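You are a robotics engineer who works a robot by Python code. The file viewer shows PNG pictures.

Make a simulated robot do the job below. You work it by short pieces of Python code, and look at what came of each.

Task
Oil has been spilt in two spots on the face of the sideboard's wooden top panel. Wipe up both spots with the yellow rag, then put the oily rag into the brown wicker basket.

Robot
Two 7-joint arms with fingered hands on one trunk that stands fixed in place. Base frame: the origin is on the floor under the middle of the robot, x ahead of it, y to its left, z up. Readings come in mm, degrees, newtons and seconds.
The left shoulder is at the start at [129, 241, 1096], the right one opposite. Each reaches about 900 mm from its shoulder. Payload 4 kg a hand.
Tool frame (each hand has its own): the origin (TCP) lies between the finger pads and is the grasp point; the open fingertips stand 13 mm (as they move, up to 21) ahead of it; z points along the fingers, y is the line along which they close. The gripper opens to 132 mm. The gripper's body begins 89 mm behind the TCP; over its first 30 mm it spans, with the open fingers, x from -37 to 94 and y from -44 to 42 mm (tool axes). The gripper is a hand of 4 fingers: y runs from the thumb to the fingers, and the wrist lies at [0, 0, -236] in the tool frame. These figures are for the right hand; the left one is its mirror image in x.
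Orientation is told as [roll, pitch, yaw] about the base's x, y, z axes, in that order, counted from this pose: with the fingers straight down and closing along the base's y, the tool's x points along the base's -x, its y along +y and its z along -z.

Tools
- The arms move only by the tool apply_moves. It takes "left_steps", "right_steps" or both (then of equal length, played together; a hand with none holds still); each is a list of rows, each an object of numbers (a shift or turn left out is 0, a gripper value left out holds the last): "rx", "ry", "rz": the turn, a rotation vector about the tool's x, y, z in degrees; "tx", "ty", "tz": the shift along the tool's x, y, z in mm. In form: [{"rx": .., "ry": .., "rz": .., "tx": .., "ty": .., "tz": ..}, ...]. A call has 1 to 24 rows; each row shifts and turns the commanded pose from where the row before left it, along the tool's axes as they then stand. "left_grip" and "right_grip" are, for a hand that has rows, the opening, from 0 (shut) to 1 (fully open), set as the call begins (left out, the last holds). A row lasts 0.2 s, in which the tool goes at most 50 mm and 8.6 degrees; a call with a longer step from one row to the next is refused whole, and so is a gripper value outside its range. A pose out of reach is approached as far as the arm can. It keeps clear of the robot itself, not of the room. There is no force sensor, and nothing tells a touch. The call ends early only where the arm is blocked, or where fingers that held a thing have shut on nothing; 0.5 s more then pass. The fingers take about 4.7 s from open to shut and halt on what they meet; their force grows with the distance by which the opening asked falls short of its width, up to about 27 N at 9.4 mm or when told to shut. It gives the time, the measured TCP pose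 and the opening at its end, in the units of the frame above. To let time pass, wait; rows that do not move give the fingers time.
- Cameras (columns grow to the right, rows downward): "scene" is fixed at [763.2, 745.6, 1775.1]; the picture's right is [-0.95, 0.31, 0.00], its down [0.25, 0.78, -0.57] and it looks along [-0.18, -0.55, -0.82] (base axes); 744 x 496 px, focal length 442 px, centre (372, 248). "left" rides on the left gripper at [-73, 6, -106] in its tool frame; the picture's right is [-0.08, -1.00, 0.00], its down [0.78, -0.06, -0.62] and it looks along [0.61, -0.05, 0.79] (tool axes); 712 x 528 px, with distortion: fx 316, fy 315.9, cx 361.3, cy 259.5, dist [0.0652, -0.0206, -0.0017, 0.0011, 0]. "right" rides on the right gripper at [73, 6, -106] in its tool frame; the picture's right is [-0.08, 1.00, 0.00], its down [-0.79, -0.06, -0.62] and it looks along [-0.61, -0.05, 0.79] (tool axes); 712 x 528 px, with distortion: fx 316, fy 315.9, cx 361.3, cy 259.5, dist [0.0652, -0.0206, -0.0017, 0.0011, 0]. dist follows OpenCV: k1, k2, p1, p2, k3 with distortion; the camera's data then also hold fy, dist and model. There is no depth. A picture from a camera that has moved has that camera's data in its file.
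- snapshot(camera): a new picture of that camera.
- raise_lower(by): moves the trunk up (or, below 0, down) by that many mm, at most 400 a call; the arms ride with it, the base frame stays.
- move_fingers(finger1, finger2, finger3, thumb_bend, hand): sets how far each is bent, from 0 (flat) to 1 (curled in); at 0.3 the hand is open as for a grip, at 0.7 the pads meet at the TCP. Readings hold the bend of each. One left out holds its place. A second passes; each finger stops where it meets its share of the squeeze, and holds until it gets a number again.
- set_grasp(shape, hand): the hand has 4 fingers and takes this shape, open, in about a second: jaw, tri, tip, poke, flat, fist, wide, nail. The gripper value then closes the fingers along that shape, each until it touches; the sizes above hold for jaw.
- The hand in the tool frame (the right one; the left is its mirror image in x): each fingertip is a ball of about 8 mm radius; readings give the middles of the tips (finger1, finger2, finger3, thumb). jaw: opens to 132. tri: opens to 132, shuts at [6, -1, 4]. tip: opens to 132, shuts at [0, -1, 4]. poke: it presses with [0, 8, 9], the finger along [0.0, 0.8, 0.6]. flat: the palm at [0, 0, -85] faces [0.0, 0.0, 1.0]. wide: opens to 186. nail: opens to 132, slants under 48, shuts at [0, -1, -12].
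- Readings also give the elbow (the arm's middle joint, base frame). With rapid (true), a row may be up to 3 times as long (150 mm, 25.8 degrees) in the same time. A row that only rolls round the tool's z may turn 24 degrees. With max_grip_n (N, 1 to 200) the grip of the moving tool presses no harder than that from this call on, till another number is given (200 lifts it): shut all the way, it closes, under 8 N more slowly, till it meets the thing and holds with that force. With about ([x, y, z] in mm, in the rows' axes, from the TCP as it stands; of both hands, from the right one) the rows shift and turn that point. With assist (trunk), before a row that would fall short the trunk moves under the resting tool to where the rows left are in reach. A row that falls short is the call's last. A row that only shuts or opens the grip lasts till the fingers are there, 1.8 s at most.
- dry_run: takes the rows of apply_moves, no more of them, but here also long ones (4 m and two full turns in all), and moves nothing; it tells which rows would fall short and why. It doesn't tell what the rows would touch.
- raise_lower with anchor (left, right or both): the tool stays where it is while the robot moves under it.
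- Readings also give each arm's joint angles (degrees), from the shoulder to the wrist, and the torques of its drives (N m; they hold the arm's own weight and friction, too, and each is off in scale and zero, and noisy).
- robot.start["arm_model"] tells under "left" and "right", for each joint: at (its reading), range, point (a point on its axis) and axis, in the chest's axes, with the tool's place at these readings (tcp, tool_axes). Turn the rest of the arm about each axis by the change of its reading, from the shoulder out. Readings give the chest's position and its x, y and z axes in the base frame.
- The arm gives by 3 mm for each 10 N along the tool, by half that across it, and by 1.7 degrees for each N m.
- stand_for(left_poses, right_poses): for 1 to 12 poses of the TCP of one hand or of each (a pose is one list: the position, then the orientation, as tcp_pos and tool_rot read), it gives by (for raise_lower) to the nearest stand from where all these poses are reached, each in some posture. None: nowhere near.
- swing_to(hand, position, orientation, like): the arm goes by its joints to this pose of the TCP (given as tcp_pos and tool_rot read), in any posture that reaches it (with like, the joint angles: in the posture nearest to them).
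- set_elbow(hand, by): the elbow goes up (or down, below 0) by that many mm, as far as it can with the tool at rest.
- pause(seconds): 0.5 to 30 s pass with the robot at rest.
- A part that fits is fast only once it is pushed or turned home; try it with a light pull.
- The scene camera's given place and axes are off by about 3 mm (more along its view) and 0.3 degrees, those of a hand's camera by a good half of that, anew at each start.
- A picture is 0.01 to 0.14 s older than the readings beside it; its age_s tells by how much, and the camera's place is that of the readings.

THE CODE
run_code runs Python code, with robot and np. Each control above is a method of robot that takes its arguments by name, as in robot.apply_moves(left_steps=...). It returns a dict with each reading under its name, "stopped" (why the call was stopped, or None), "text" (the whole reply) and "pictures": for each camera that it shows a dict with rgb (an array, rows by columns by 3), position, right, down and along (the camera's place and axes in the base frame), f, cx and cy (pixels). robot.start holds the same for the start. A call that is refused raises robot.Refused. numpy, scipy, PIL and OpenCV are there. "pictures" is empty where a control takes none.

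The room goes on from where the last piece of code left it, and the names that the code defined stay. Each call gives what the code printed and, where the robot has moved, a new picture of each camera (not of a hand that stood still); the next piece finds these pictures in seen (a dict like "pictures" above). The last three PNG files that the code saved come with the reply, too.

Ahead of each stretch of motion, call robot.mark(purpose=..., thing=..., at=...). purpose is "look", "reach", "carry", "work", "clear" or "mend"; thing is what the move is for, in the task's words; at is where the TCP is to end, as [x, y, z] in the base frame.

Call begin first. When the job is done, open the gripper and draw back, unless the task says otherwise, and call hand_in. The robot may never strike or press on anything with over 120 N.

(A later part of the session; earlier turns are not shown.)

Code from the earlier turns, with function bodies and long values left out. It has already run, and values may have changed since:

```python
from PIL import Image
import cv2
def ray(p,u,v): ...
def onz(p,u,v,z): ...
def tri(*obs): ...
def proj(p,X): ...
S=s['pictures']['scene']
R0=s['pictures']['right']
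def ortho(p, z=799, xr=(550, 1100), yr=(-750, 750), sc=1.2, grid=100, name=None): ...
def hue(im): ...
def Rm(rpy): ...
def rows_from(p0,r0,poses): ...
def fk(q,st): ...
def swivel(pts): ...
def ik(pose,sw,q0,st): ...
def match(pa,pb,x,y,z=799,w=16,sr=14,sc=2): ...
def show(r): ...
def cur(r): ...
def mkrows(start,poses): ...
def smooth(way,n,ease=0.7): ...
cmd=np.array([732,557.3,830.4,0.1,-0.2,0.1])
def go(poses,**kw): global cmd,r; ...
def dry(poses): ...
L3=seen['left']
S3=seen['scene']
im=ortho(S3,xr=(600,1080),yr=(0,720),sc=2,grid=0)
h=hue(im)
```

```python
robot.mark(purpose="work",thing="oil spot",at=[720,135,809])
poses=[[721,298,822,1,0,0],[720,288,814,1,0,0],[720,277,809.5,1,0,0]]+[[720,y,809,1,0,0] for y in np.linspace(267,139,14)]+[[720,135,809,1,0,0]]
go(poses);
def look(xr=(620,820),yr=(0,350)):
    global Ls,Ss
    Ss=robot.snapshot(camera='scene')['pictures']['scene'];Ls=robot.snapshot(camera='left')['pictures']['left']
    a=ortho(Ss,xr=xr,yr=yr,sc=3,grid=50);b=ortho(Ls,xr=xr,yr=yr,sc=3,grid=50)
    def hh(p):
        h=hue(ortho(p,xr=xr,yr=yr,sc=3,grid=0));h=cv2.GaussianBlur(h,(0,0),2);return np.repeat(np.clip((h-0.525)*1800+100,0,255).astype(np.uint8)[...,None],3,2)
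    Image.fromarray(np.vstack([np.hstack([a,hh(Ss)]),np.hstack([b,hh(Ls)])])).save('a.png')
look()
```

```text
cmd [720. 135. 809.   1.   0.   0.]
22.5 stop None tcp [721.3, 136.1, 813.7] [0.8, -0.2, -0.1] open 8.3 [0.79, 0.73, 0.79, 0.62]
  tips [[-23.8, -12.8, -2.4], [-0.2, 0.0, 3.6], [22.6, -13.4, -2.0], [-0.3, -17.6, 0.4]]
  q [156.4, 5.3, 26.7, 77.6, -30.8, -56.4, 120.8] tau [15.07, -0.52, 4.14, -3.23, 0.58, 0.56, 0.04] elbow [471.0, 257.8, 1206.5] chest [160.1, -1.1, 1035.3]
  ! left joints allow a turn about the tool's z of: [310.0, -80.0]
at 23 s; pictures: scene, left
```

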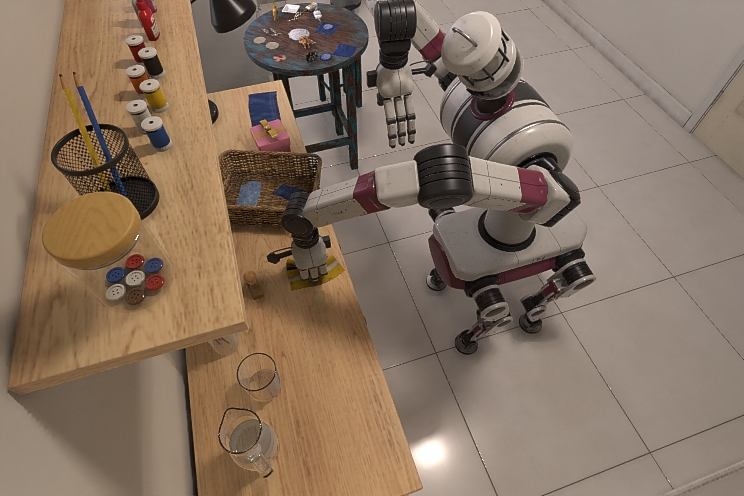

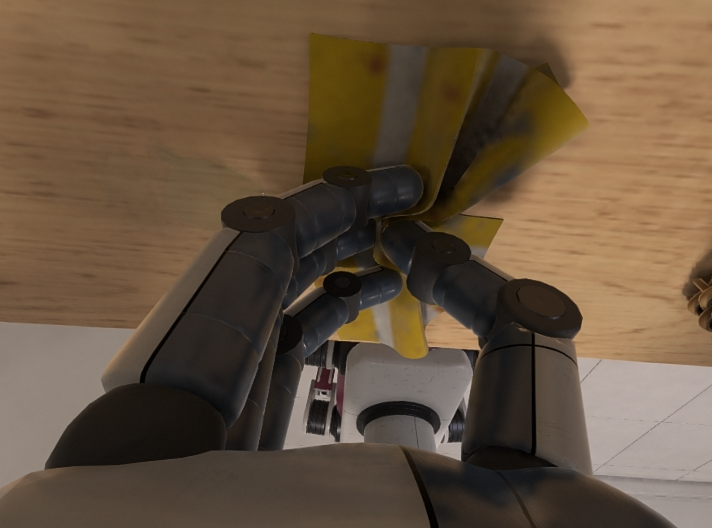

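View /workdir/runs/start0/a.png

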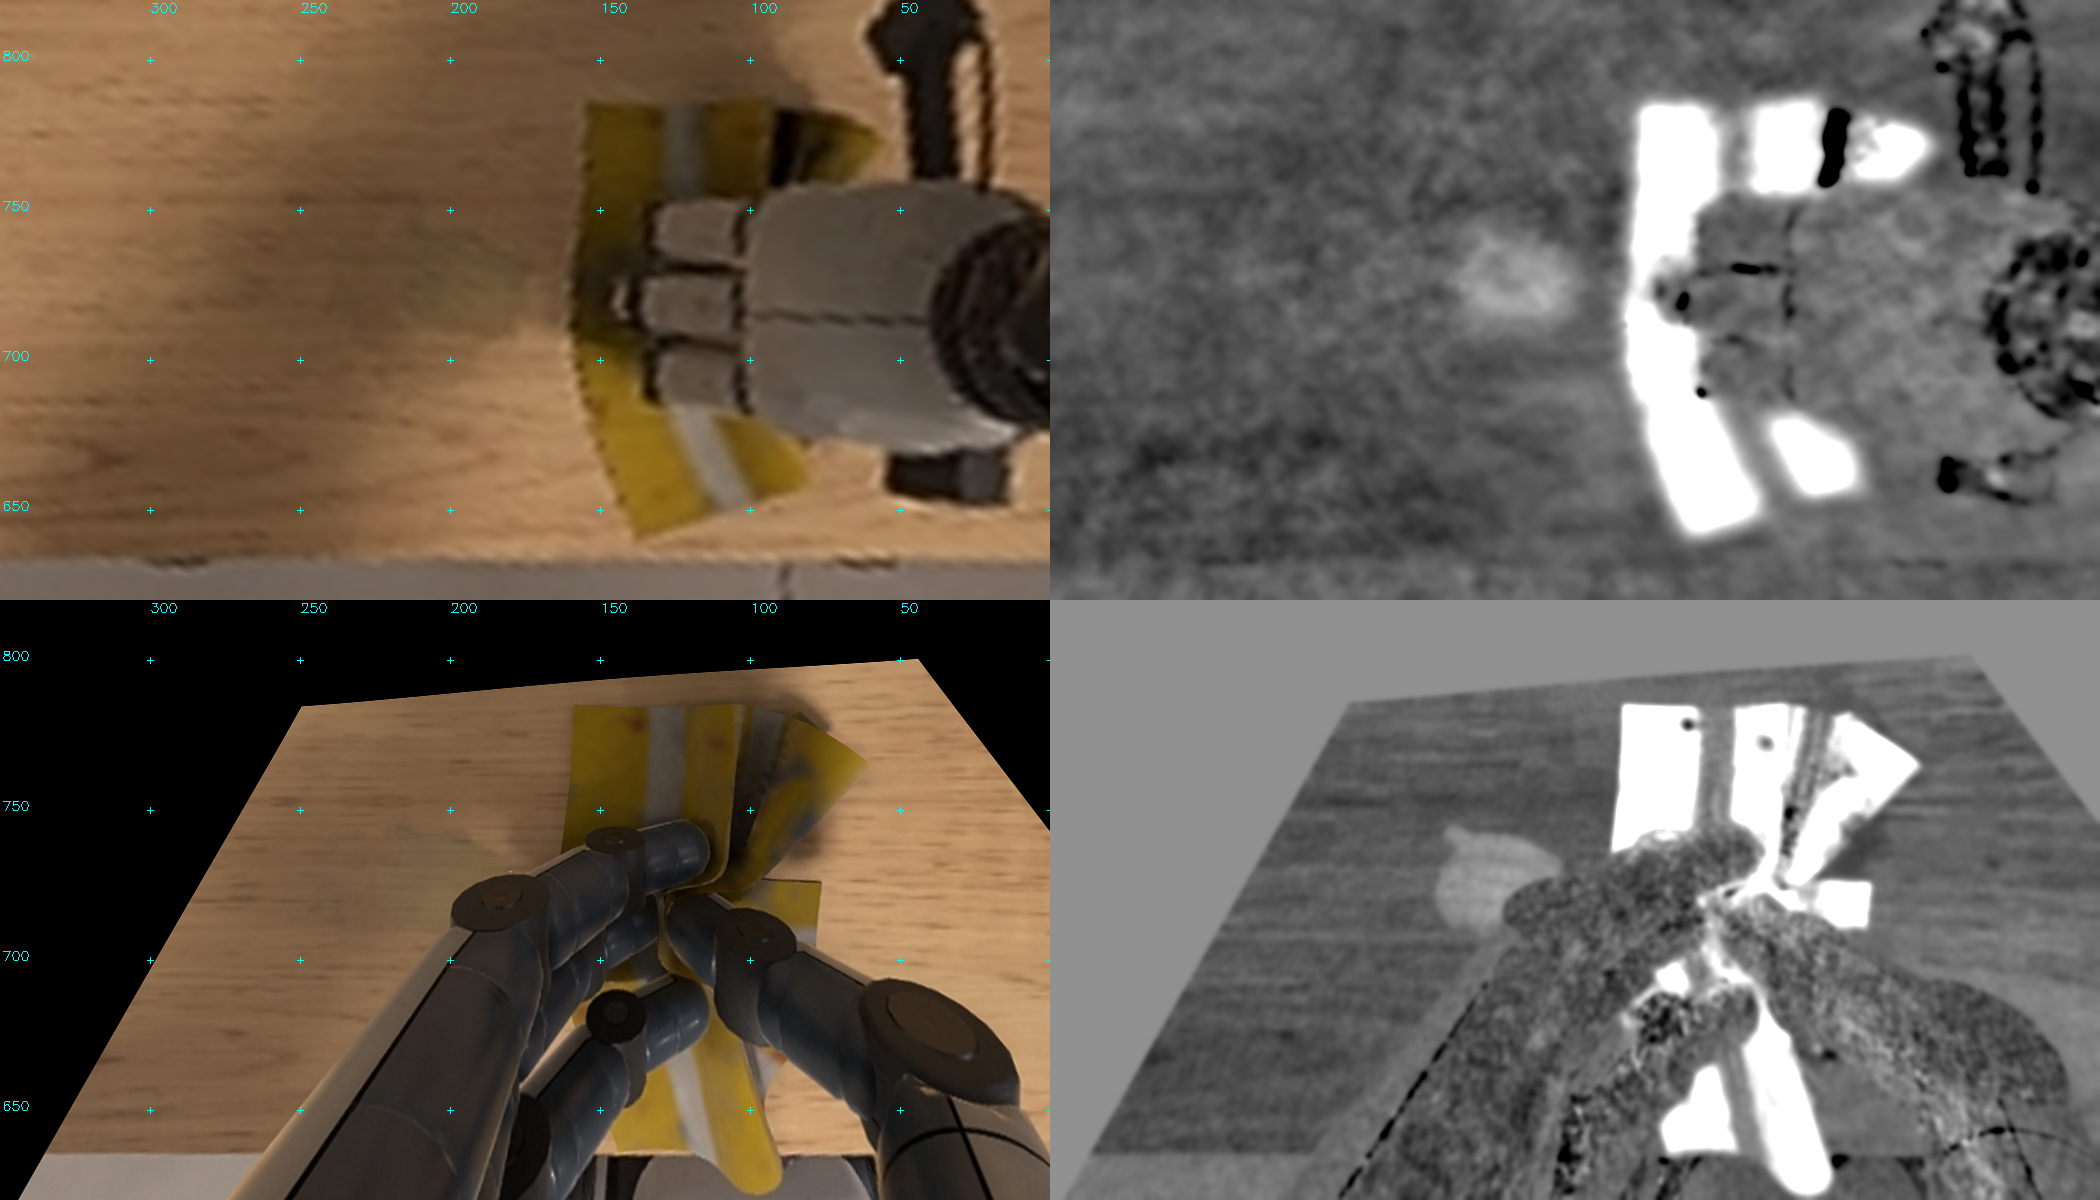

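```python
robot.mark(purpose="work",thing="oil spot",at=[722,130,809])
n=24
t=np.arange(1,n+1)/n
ys=135+ (262-135)*(0.35*(0.5-0.5*np.cos(2*np.pi*t))+0.65*(1-abs(2*t-1)))-5*t
xs=720+2*t+11*np.sin(np.pi*np.clip(t/0.62,0,1))
go([[x,y,809,1,0,0] for x,y in zip(xs,ys)]);
look()
Image.open('a.png').save('b.png')
```

```text
cmd [722. 130. 809.   1.   0.   0.]
27.6 stop None tcp [722.8, 133.3, 812.4] [0.9, -0.3, 0.0] open 8.2 [0.79, 0.73, 0.79, 0.62]
  tips [[-23.8, -12.8, -2.4], [-0.8, -1.2, 3.7], [22.6, -13.4, -2.0], [-0.3, -17.6, 0.4]]
  q [154.5, 5.4, 28.0, 76.2, -32.3, -57.1, 121.6] tau [15.41, 0.45, 4.27, -3.37, 0.54, 0.42, 0.08] elbow [473.7, 259.1, 1203.6] chest [158.5, 0.5, 1037.9]
  ! left joints allow a turn about the tool's z of: [310.0, -70.0]
at 28 s; pictures: scene, left
```

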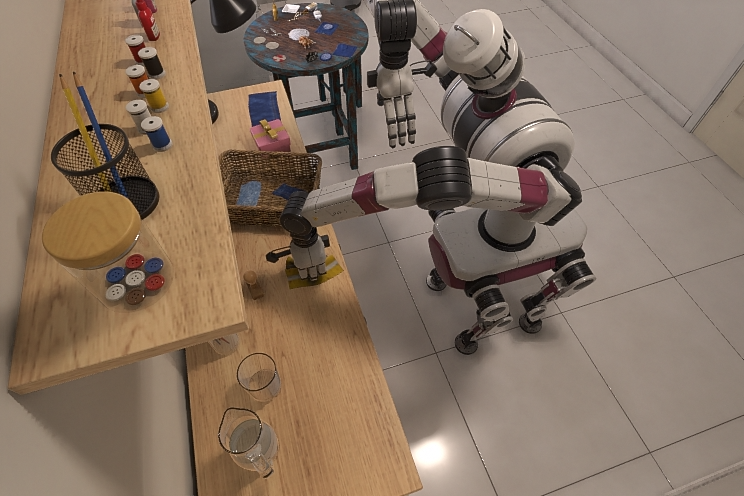

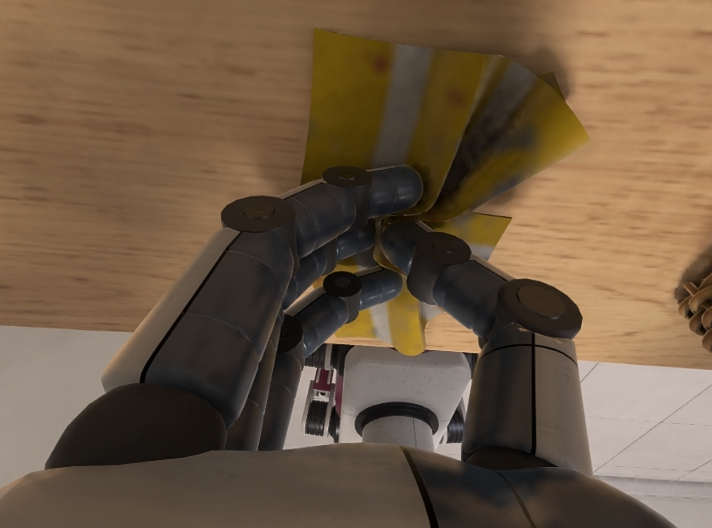

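View /workdir/runs/start0/a.png

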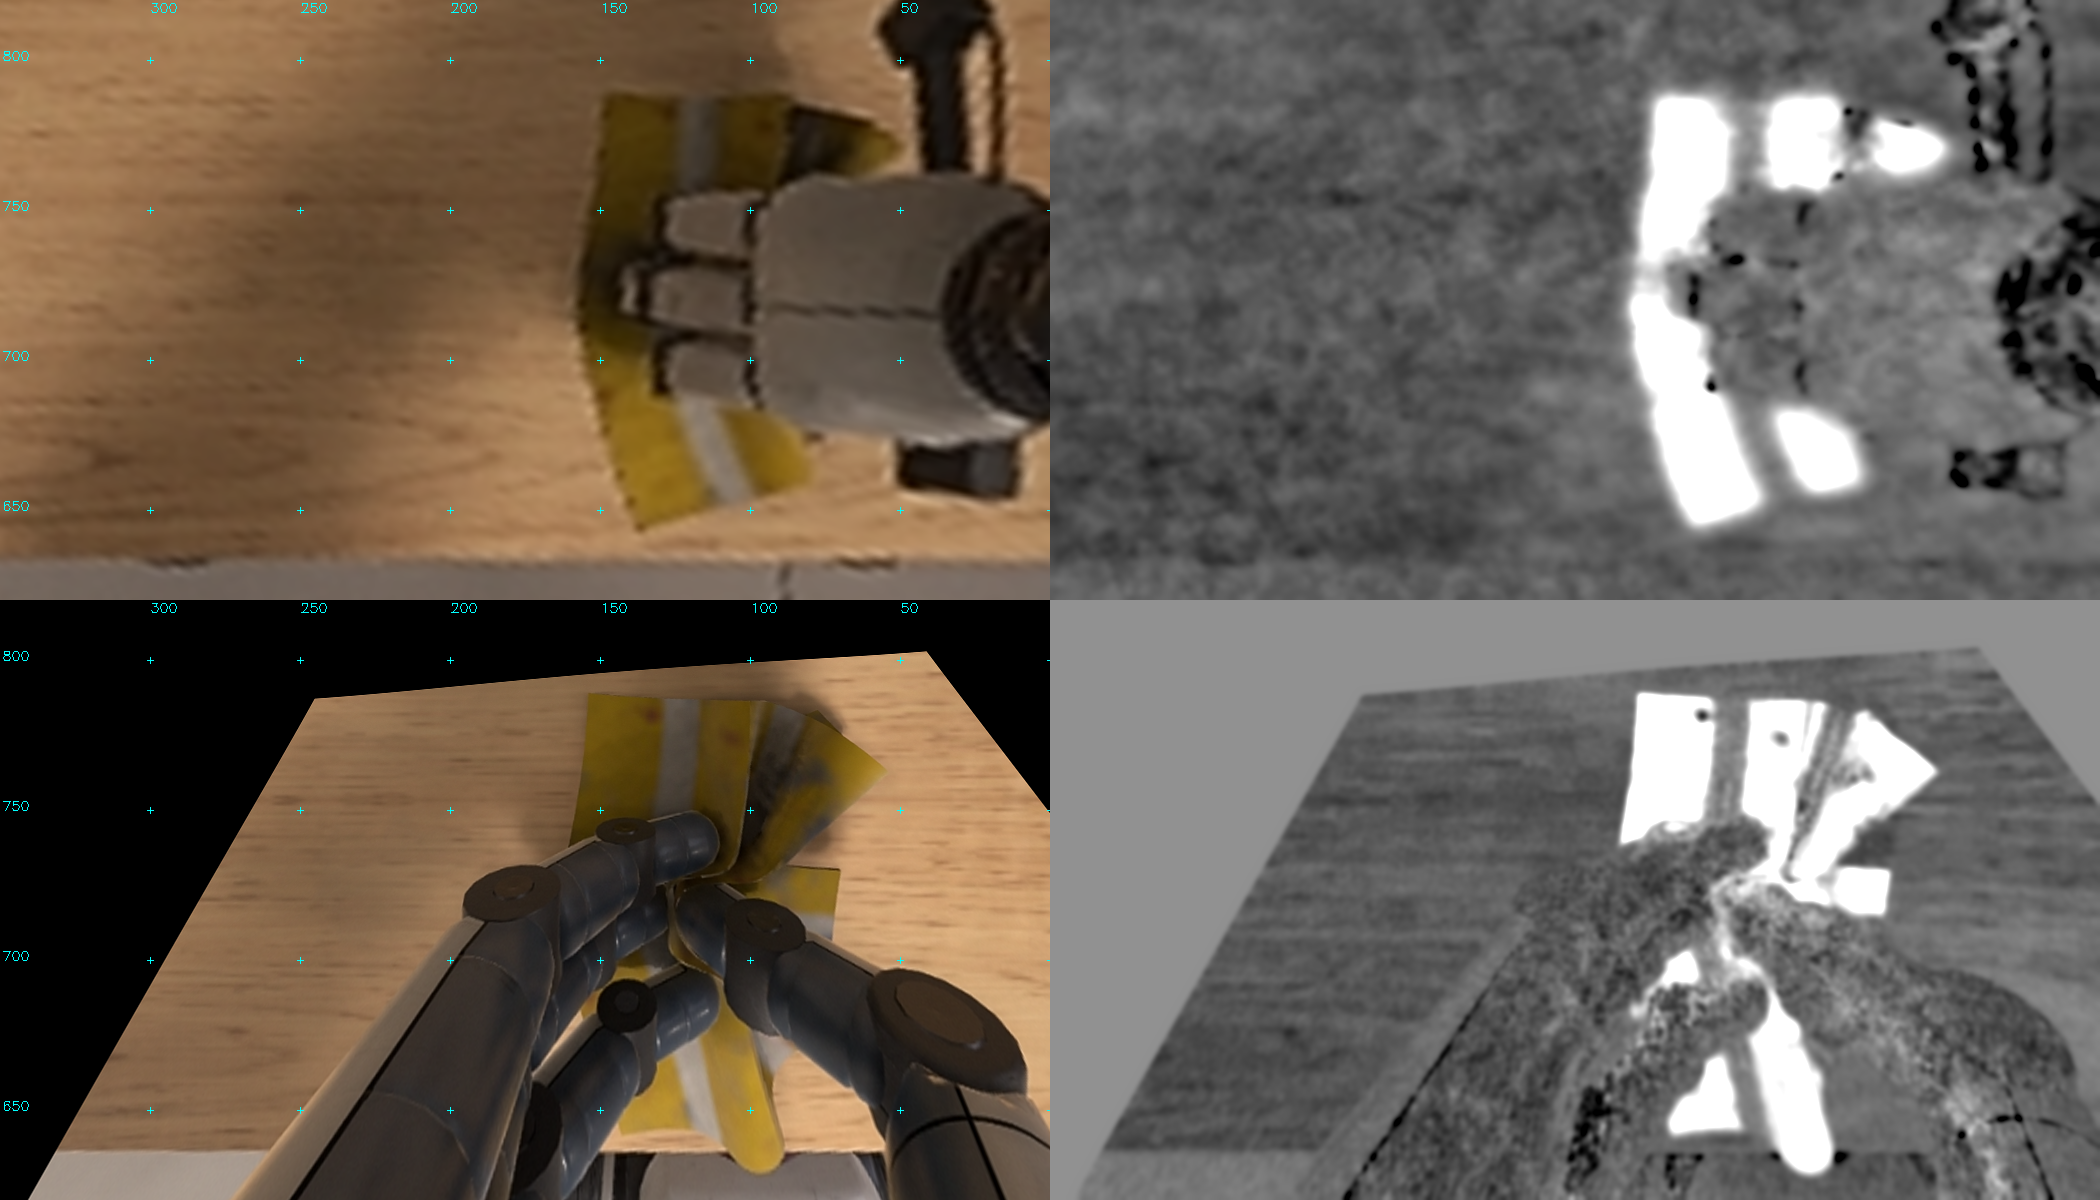

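```python
R2=robot.snapshot(camera='right')['pictures']['right']
kw=dict(xr=(600,1080),yr=(-760,60),sc=2)
Image.fromarray(np.vstack([ortho(R0,grid=50,**kw),ortho(S,grid=50,**kw)])).save('d.png')
Image.fromarray(S['rgb']).crop((200,130,340,245)).resize((1400,1150),Image.LANCZOS).save('e.png')
Image.fromarray(R0['rgb']).crop((190,180,430,390)).rotate(180).resize((1440,1260),Image.LANCZOS).save('f.png')
```

```text
at 28 s; pictures: d.png, e.png, f.png
```

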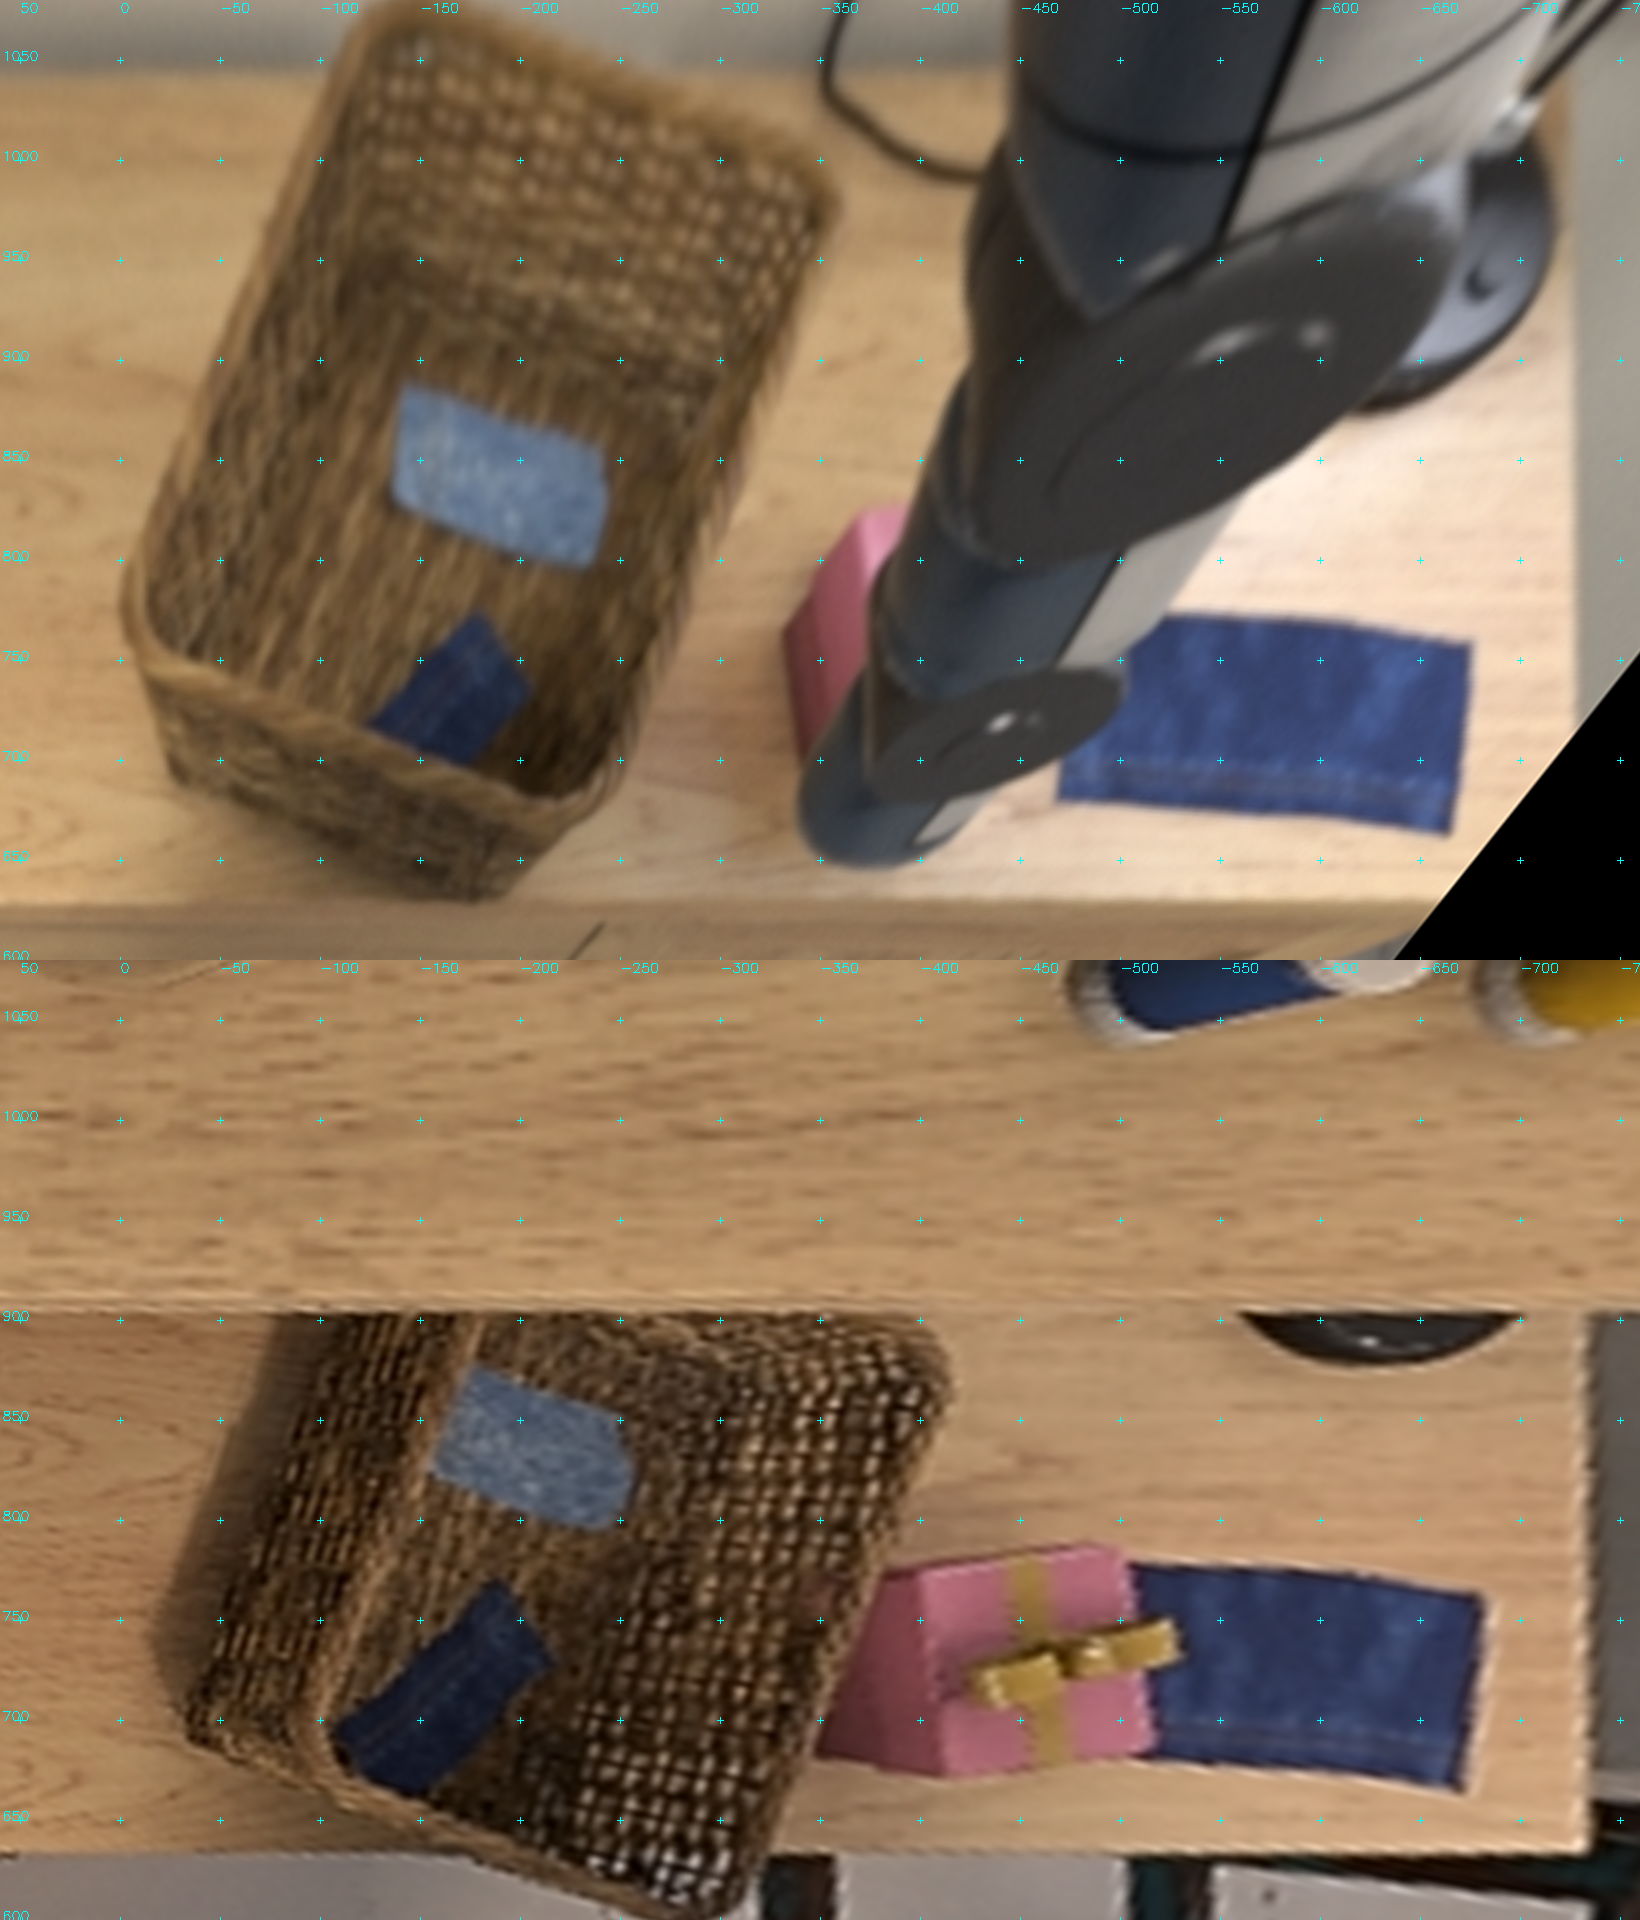

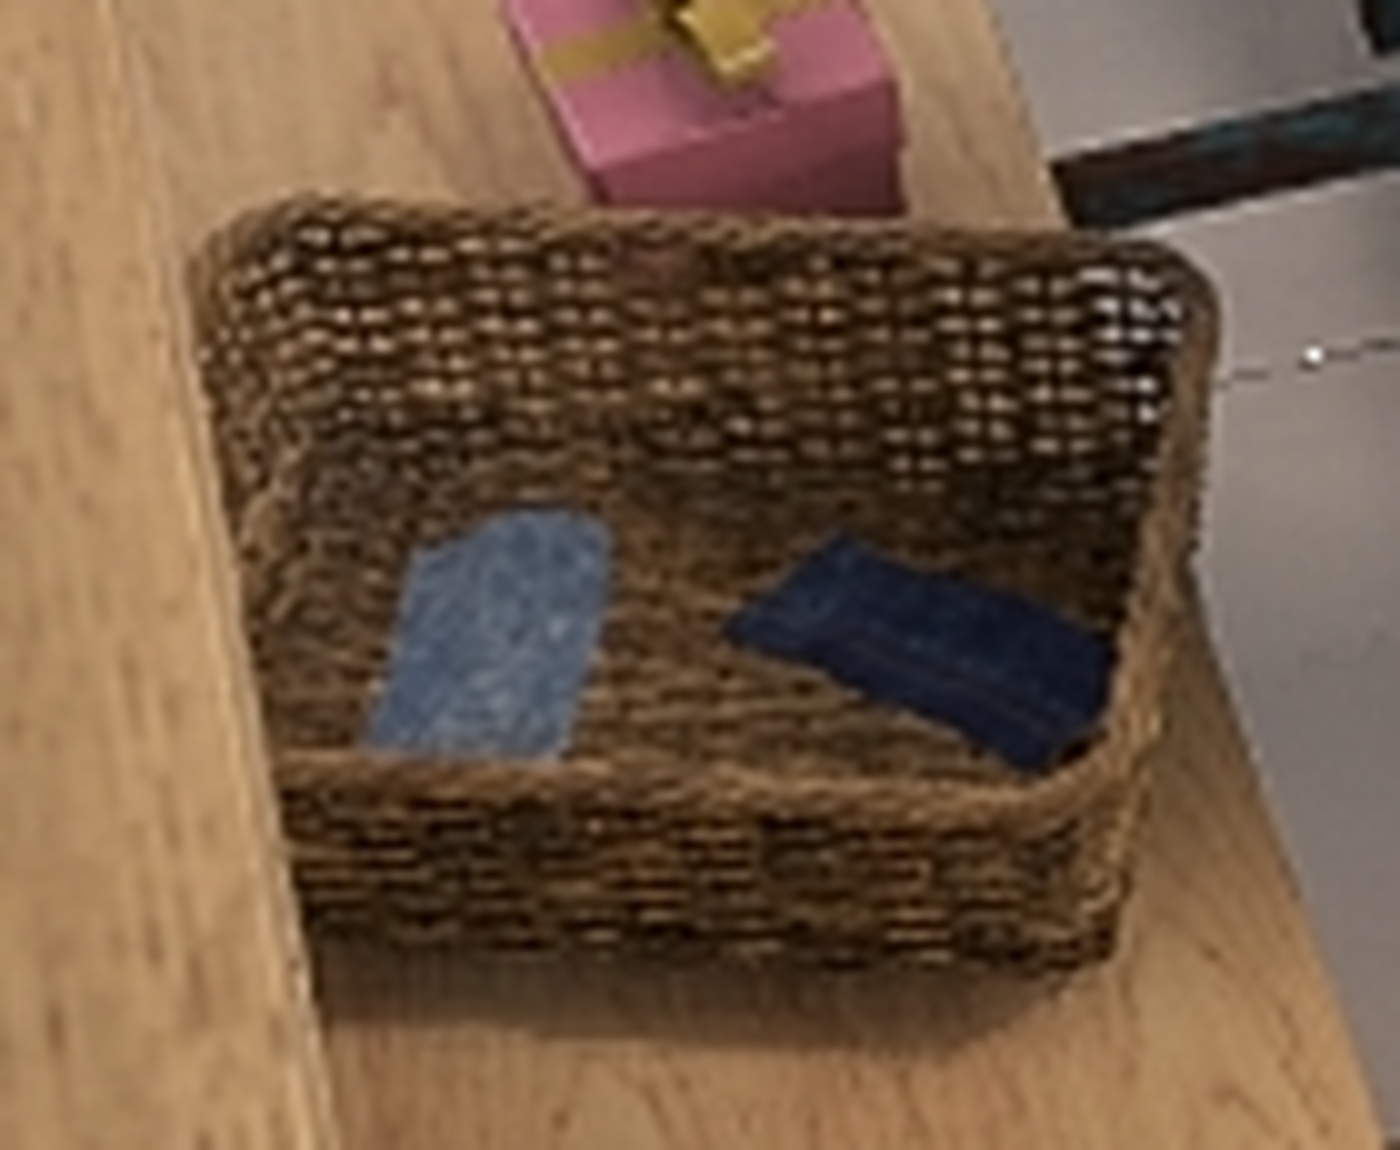

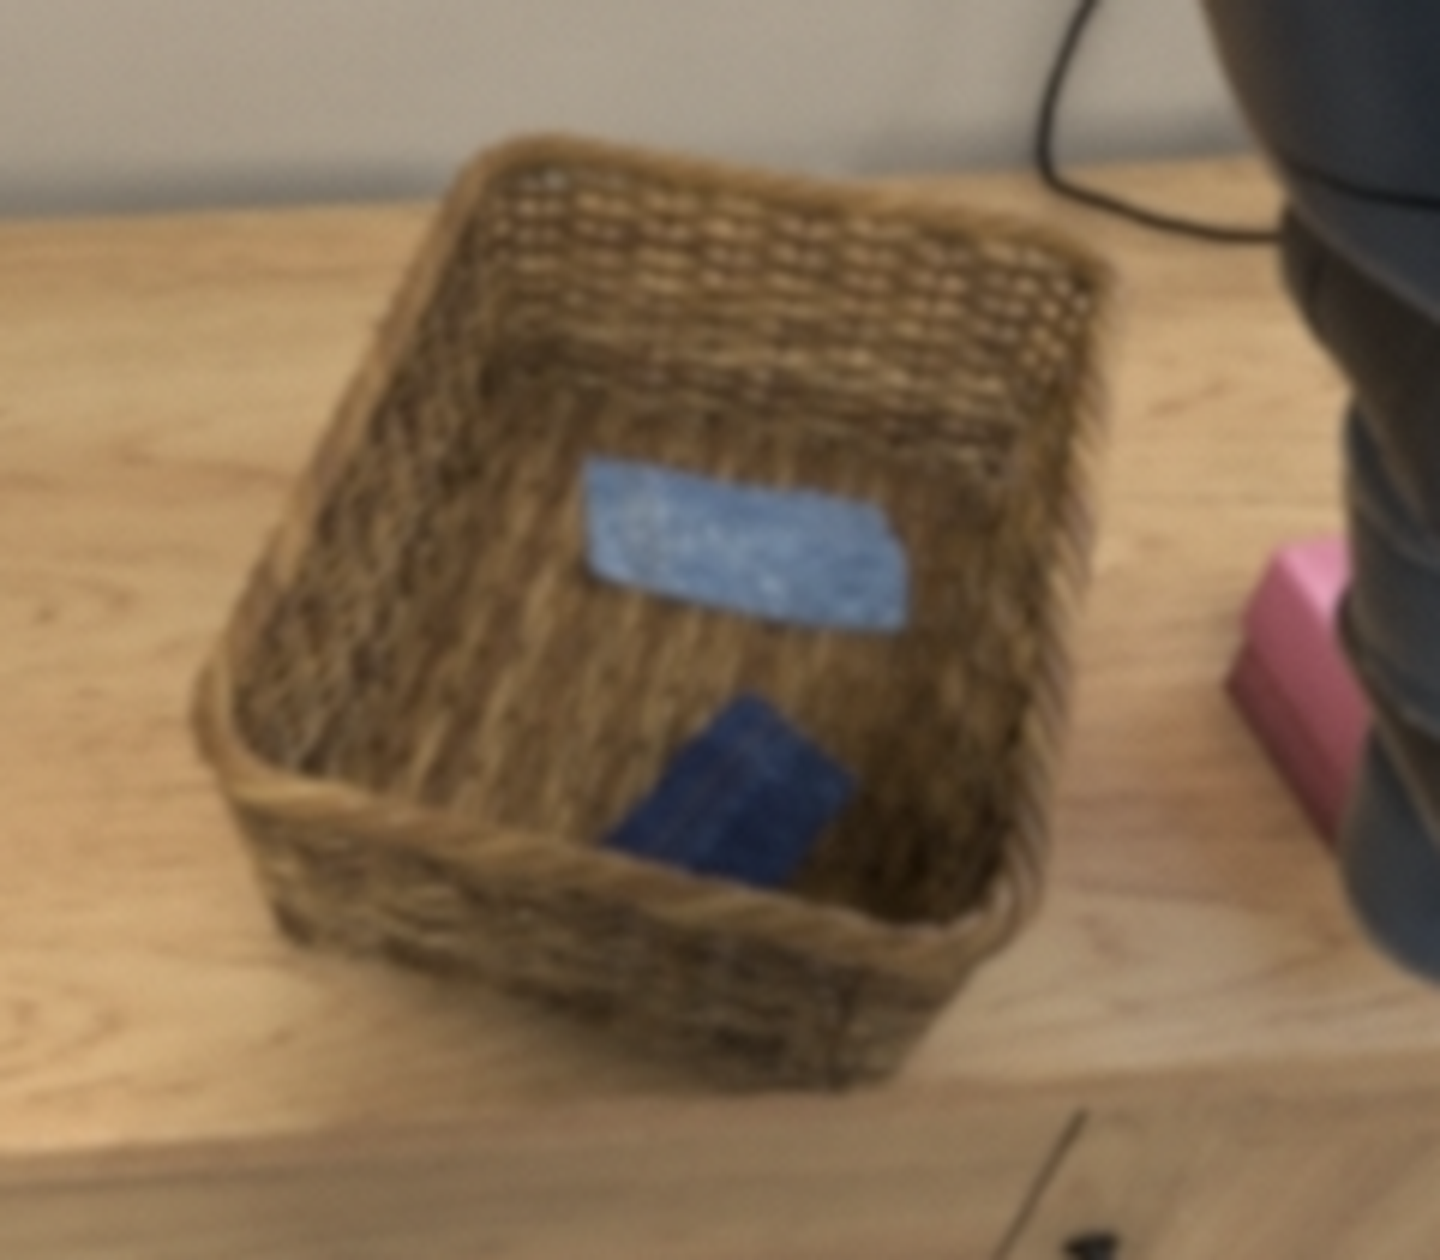

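```python
def camat(P):
    R=Rm(P[3:]);c=dict(Ls);c['position']=np.array(P[:3])+R@np.array([-73,6,-106.])
    c['right']=R@np.array([-.078,-.997,0]);c['down']=R@np.array([.785,-.061,-.616]);c['along']=R@np.array([.614,-.048,.788]);return c
mask=np.zeros((528,712),np.uint8)
cv2.fillPoly(mask,[np.array([(0,528),(0,490),(100,380),(222,200),(330,165),(420,165),(470,240),(580,290),(590,460),(712,500),(712,528)])],1)
ragm=np.zeros_like(mask);cv2.fillPoly(ragm,[np.array([(310,80),(560,100),(590,150),(500,250),(300,200)])],1)
rim=np.array([(690,-5),(942,-100),(868,-305),(610,-200)],np.float32)
xs,ys=np.meshgrid(np.arange(1050,630,-6.),np.arange(670,-730,-6.),indexing='ij')
G=np.stack([xs,ys,np.full_like(xs,799)],-1)
ims=[]
cands=[[735,70,1000,-8,-35,-5],[745,20,1010,-12,-40,-10],[765,-140,1000,-12,-35,-15],[770,-150,1000,-15,-45,-15]]
for P in cands:
    c=camat(np.array(P,float));uv=proj(c,G);u=uv[...,0];v=uv[...,1]
    ok=(u>=0)&(u<712)&(v>=0)&(v<528);ui=np.clip(u,0,711).astype(int);vi=np.clip(v,0,527).astype(int)
    occ=np.zeros_like(ok)
    for z in (800,830,860,893):
        Q=G+(c['position']-G)*(z-799)/(c['position'][2]-799)
        ins=np.ones_like(ok)
        for i in range(4):
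            a=rim[i];b=rim[(i+1)%4];ins&=((b[0]-a[0])*(Q[...,1]-a[1])-(b[1]-a[1])*(Q[...,0]-a[0]))<0
        occ|=ins
    im=np.zeros(ok.shape+(3,),np.uint8);im[ok&(mask[vi,ui]==0)]=255;im[ok&(mask[vi,ui]==0)&(ragm[vi,ui]>0)]=(220,200,0);im[occ]=(120,70,20)
    im=cv2.resize(im,None,fx=4,fy=4,interpolation=0)
    for y in range(-700,700,100): cv2.putText(im,str(y),(int((670-y)/1.5),275),0,.4,(255,0,0))
    ims+= [im,np.full((6,im.shape[1],3),128,np.uint8)]
Image.fromarray(np.vstack(ims)).save('g.png')
print(dry([[724,125,880,0,-8,0],cands[0],cands[1],cands[2],[775,-145,880,-10,-28,-15]]))
```

```text
every row is in reach
left fingertips at the last pose, as now bent (base frame): [[790.0, -161.0, 895.0], [777.0, -146.0, 877.0], [751.0, -150.0, 873.0], [769.0, -161.0, 883.0]]
at 28 s; pictures: scene, g.png
```

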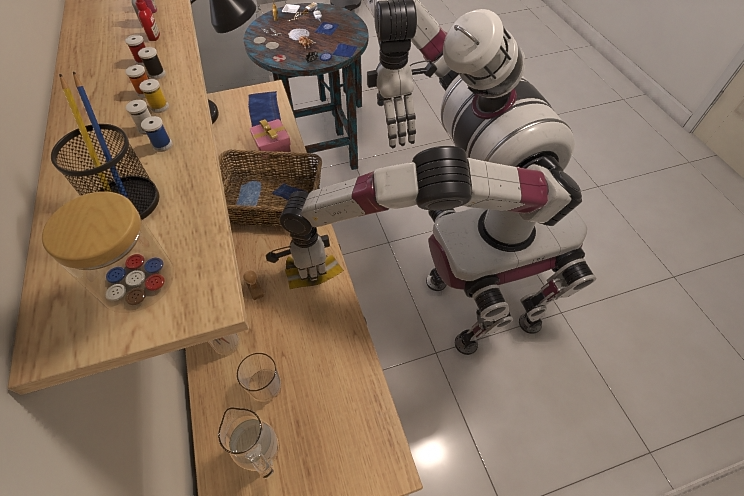

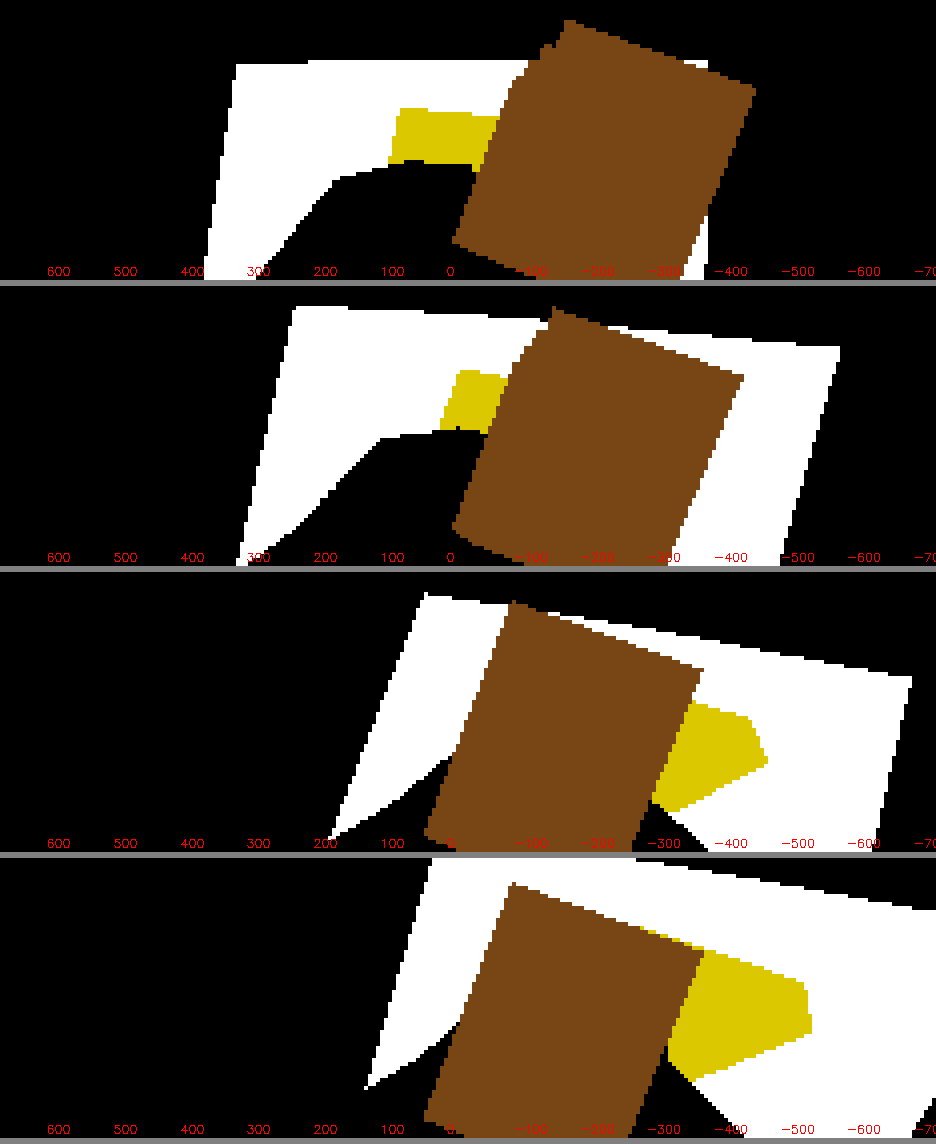

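```python
print(dry([[724,125,880,0,-8,0],[738,55,1000,-8,-33,-5],[775,-140,1005,-14,-43,-15],[775,-145,880,-10,-28,-15]]))
robot.mark(purpose="carry",thing="oily rag",at=[738,55,1000])
go(smooth([cmd,[723,127,865,0,-5,0],[728,105,950,-4,-20,-2],[738,55,1000,-8,-33,-5]],10));
```

```text
every row is in reach
left fingertips at the last pose, as now bent (base frame): [[790.0, -161.0, 895.0], [777.0, -146.0, 877.0], [751.0, -150.0, 874.0], [770.0, -161.0, 883.0]]
cmd [ 738.   55. 1000.   -8.  -33.   -5.]
30.3 stop None tcp [737.7, 56.9, 1001.3] [-8.0, -32.9, -4.8] open 7.5 [0.79, 0.73, 0.79, 0.62]
  tips [[-23.8, -12.8, -2.4], [0.3, 0.4, 5.0], [22.6, -13.4, -2.0], [0.4, -18.0, 0.0]]
  q [169.5, 19.1, 50.6, 95.5, -68.0, -46.7, 147.8] tau [17.39, 1.2, 6.04, -5.56, -0.22, 0.63, -0.03] elbow [407.3, 334.0, 1264.8] chest [161.0, 0.1, 1038.5]
  ! left joints allow a turn about the tool's z of: [320.0, -20.0]
at 30 s; pictures: scene, left
```

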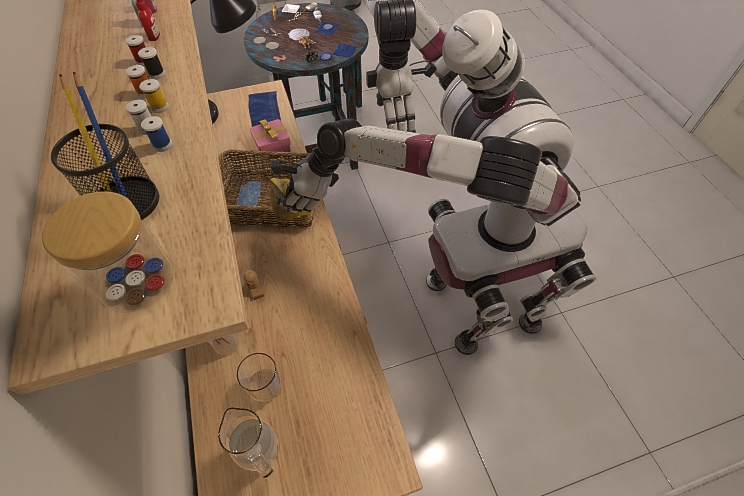

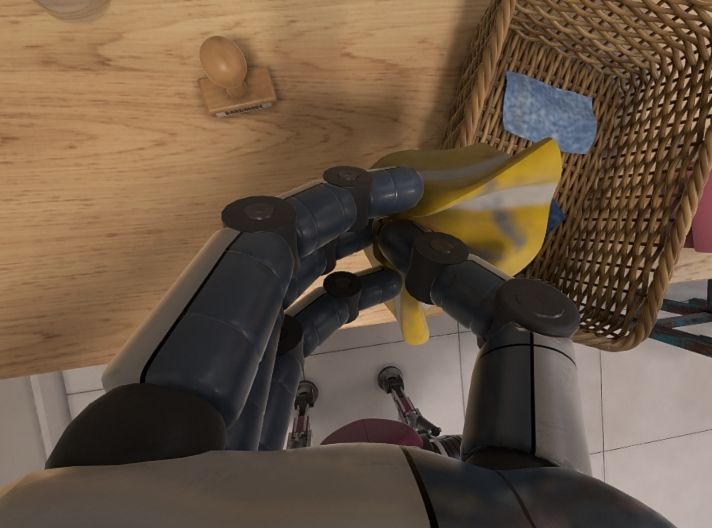

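```python
S5=seen['scene'];L5=seen['left']
kw=dict(xr=(610,1060),yr=(-80,690),sc=2.2,grid=0)
A=ortho(S,**kw);B=ortho(S5,**kw)
d=cv2.GaussianBlur(hue(A)-hue(B),(0,0),4)
Image.fromarray(np.clip(d*3000+128,0,255).astype(np.uint8)).save('g.png')
Image.fromarray(np.clip((cv2.GaussianBlur(hue(B),(0,0),3)-0.525)*2500+110,0,255).astype(np.uint8)).save('h.png')
C=ortho(L5,xr=(610,1000),yr=(-150,400),sc=3,grid=0)
Image.fromarray(np.clip((cv2.GaussianBlur(hue(C),(0,0),1)-0.525)*2500+110,0,255).astype(np.uint8)).save('i.png')
```

```text
at 30 s; pictures: g.png, h.png, i.png
```

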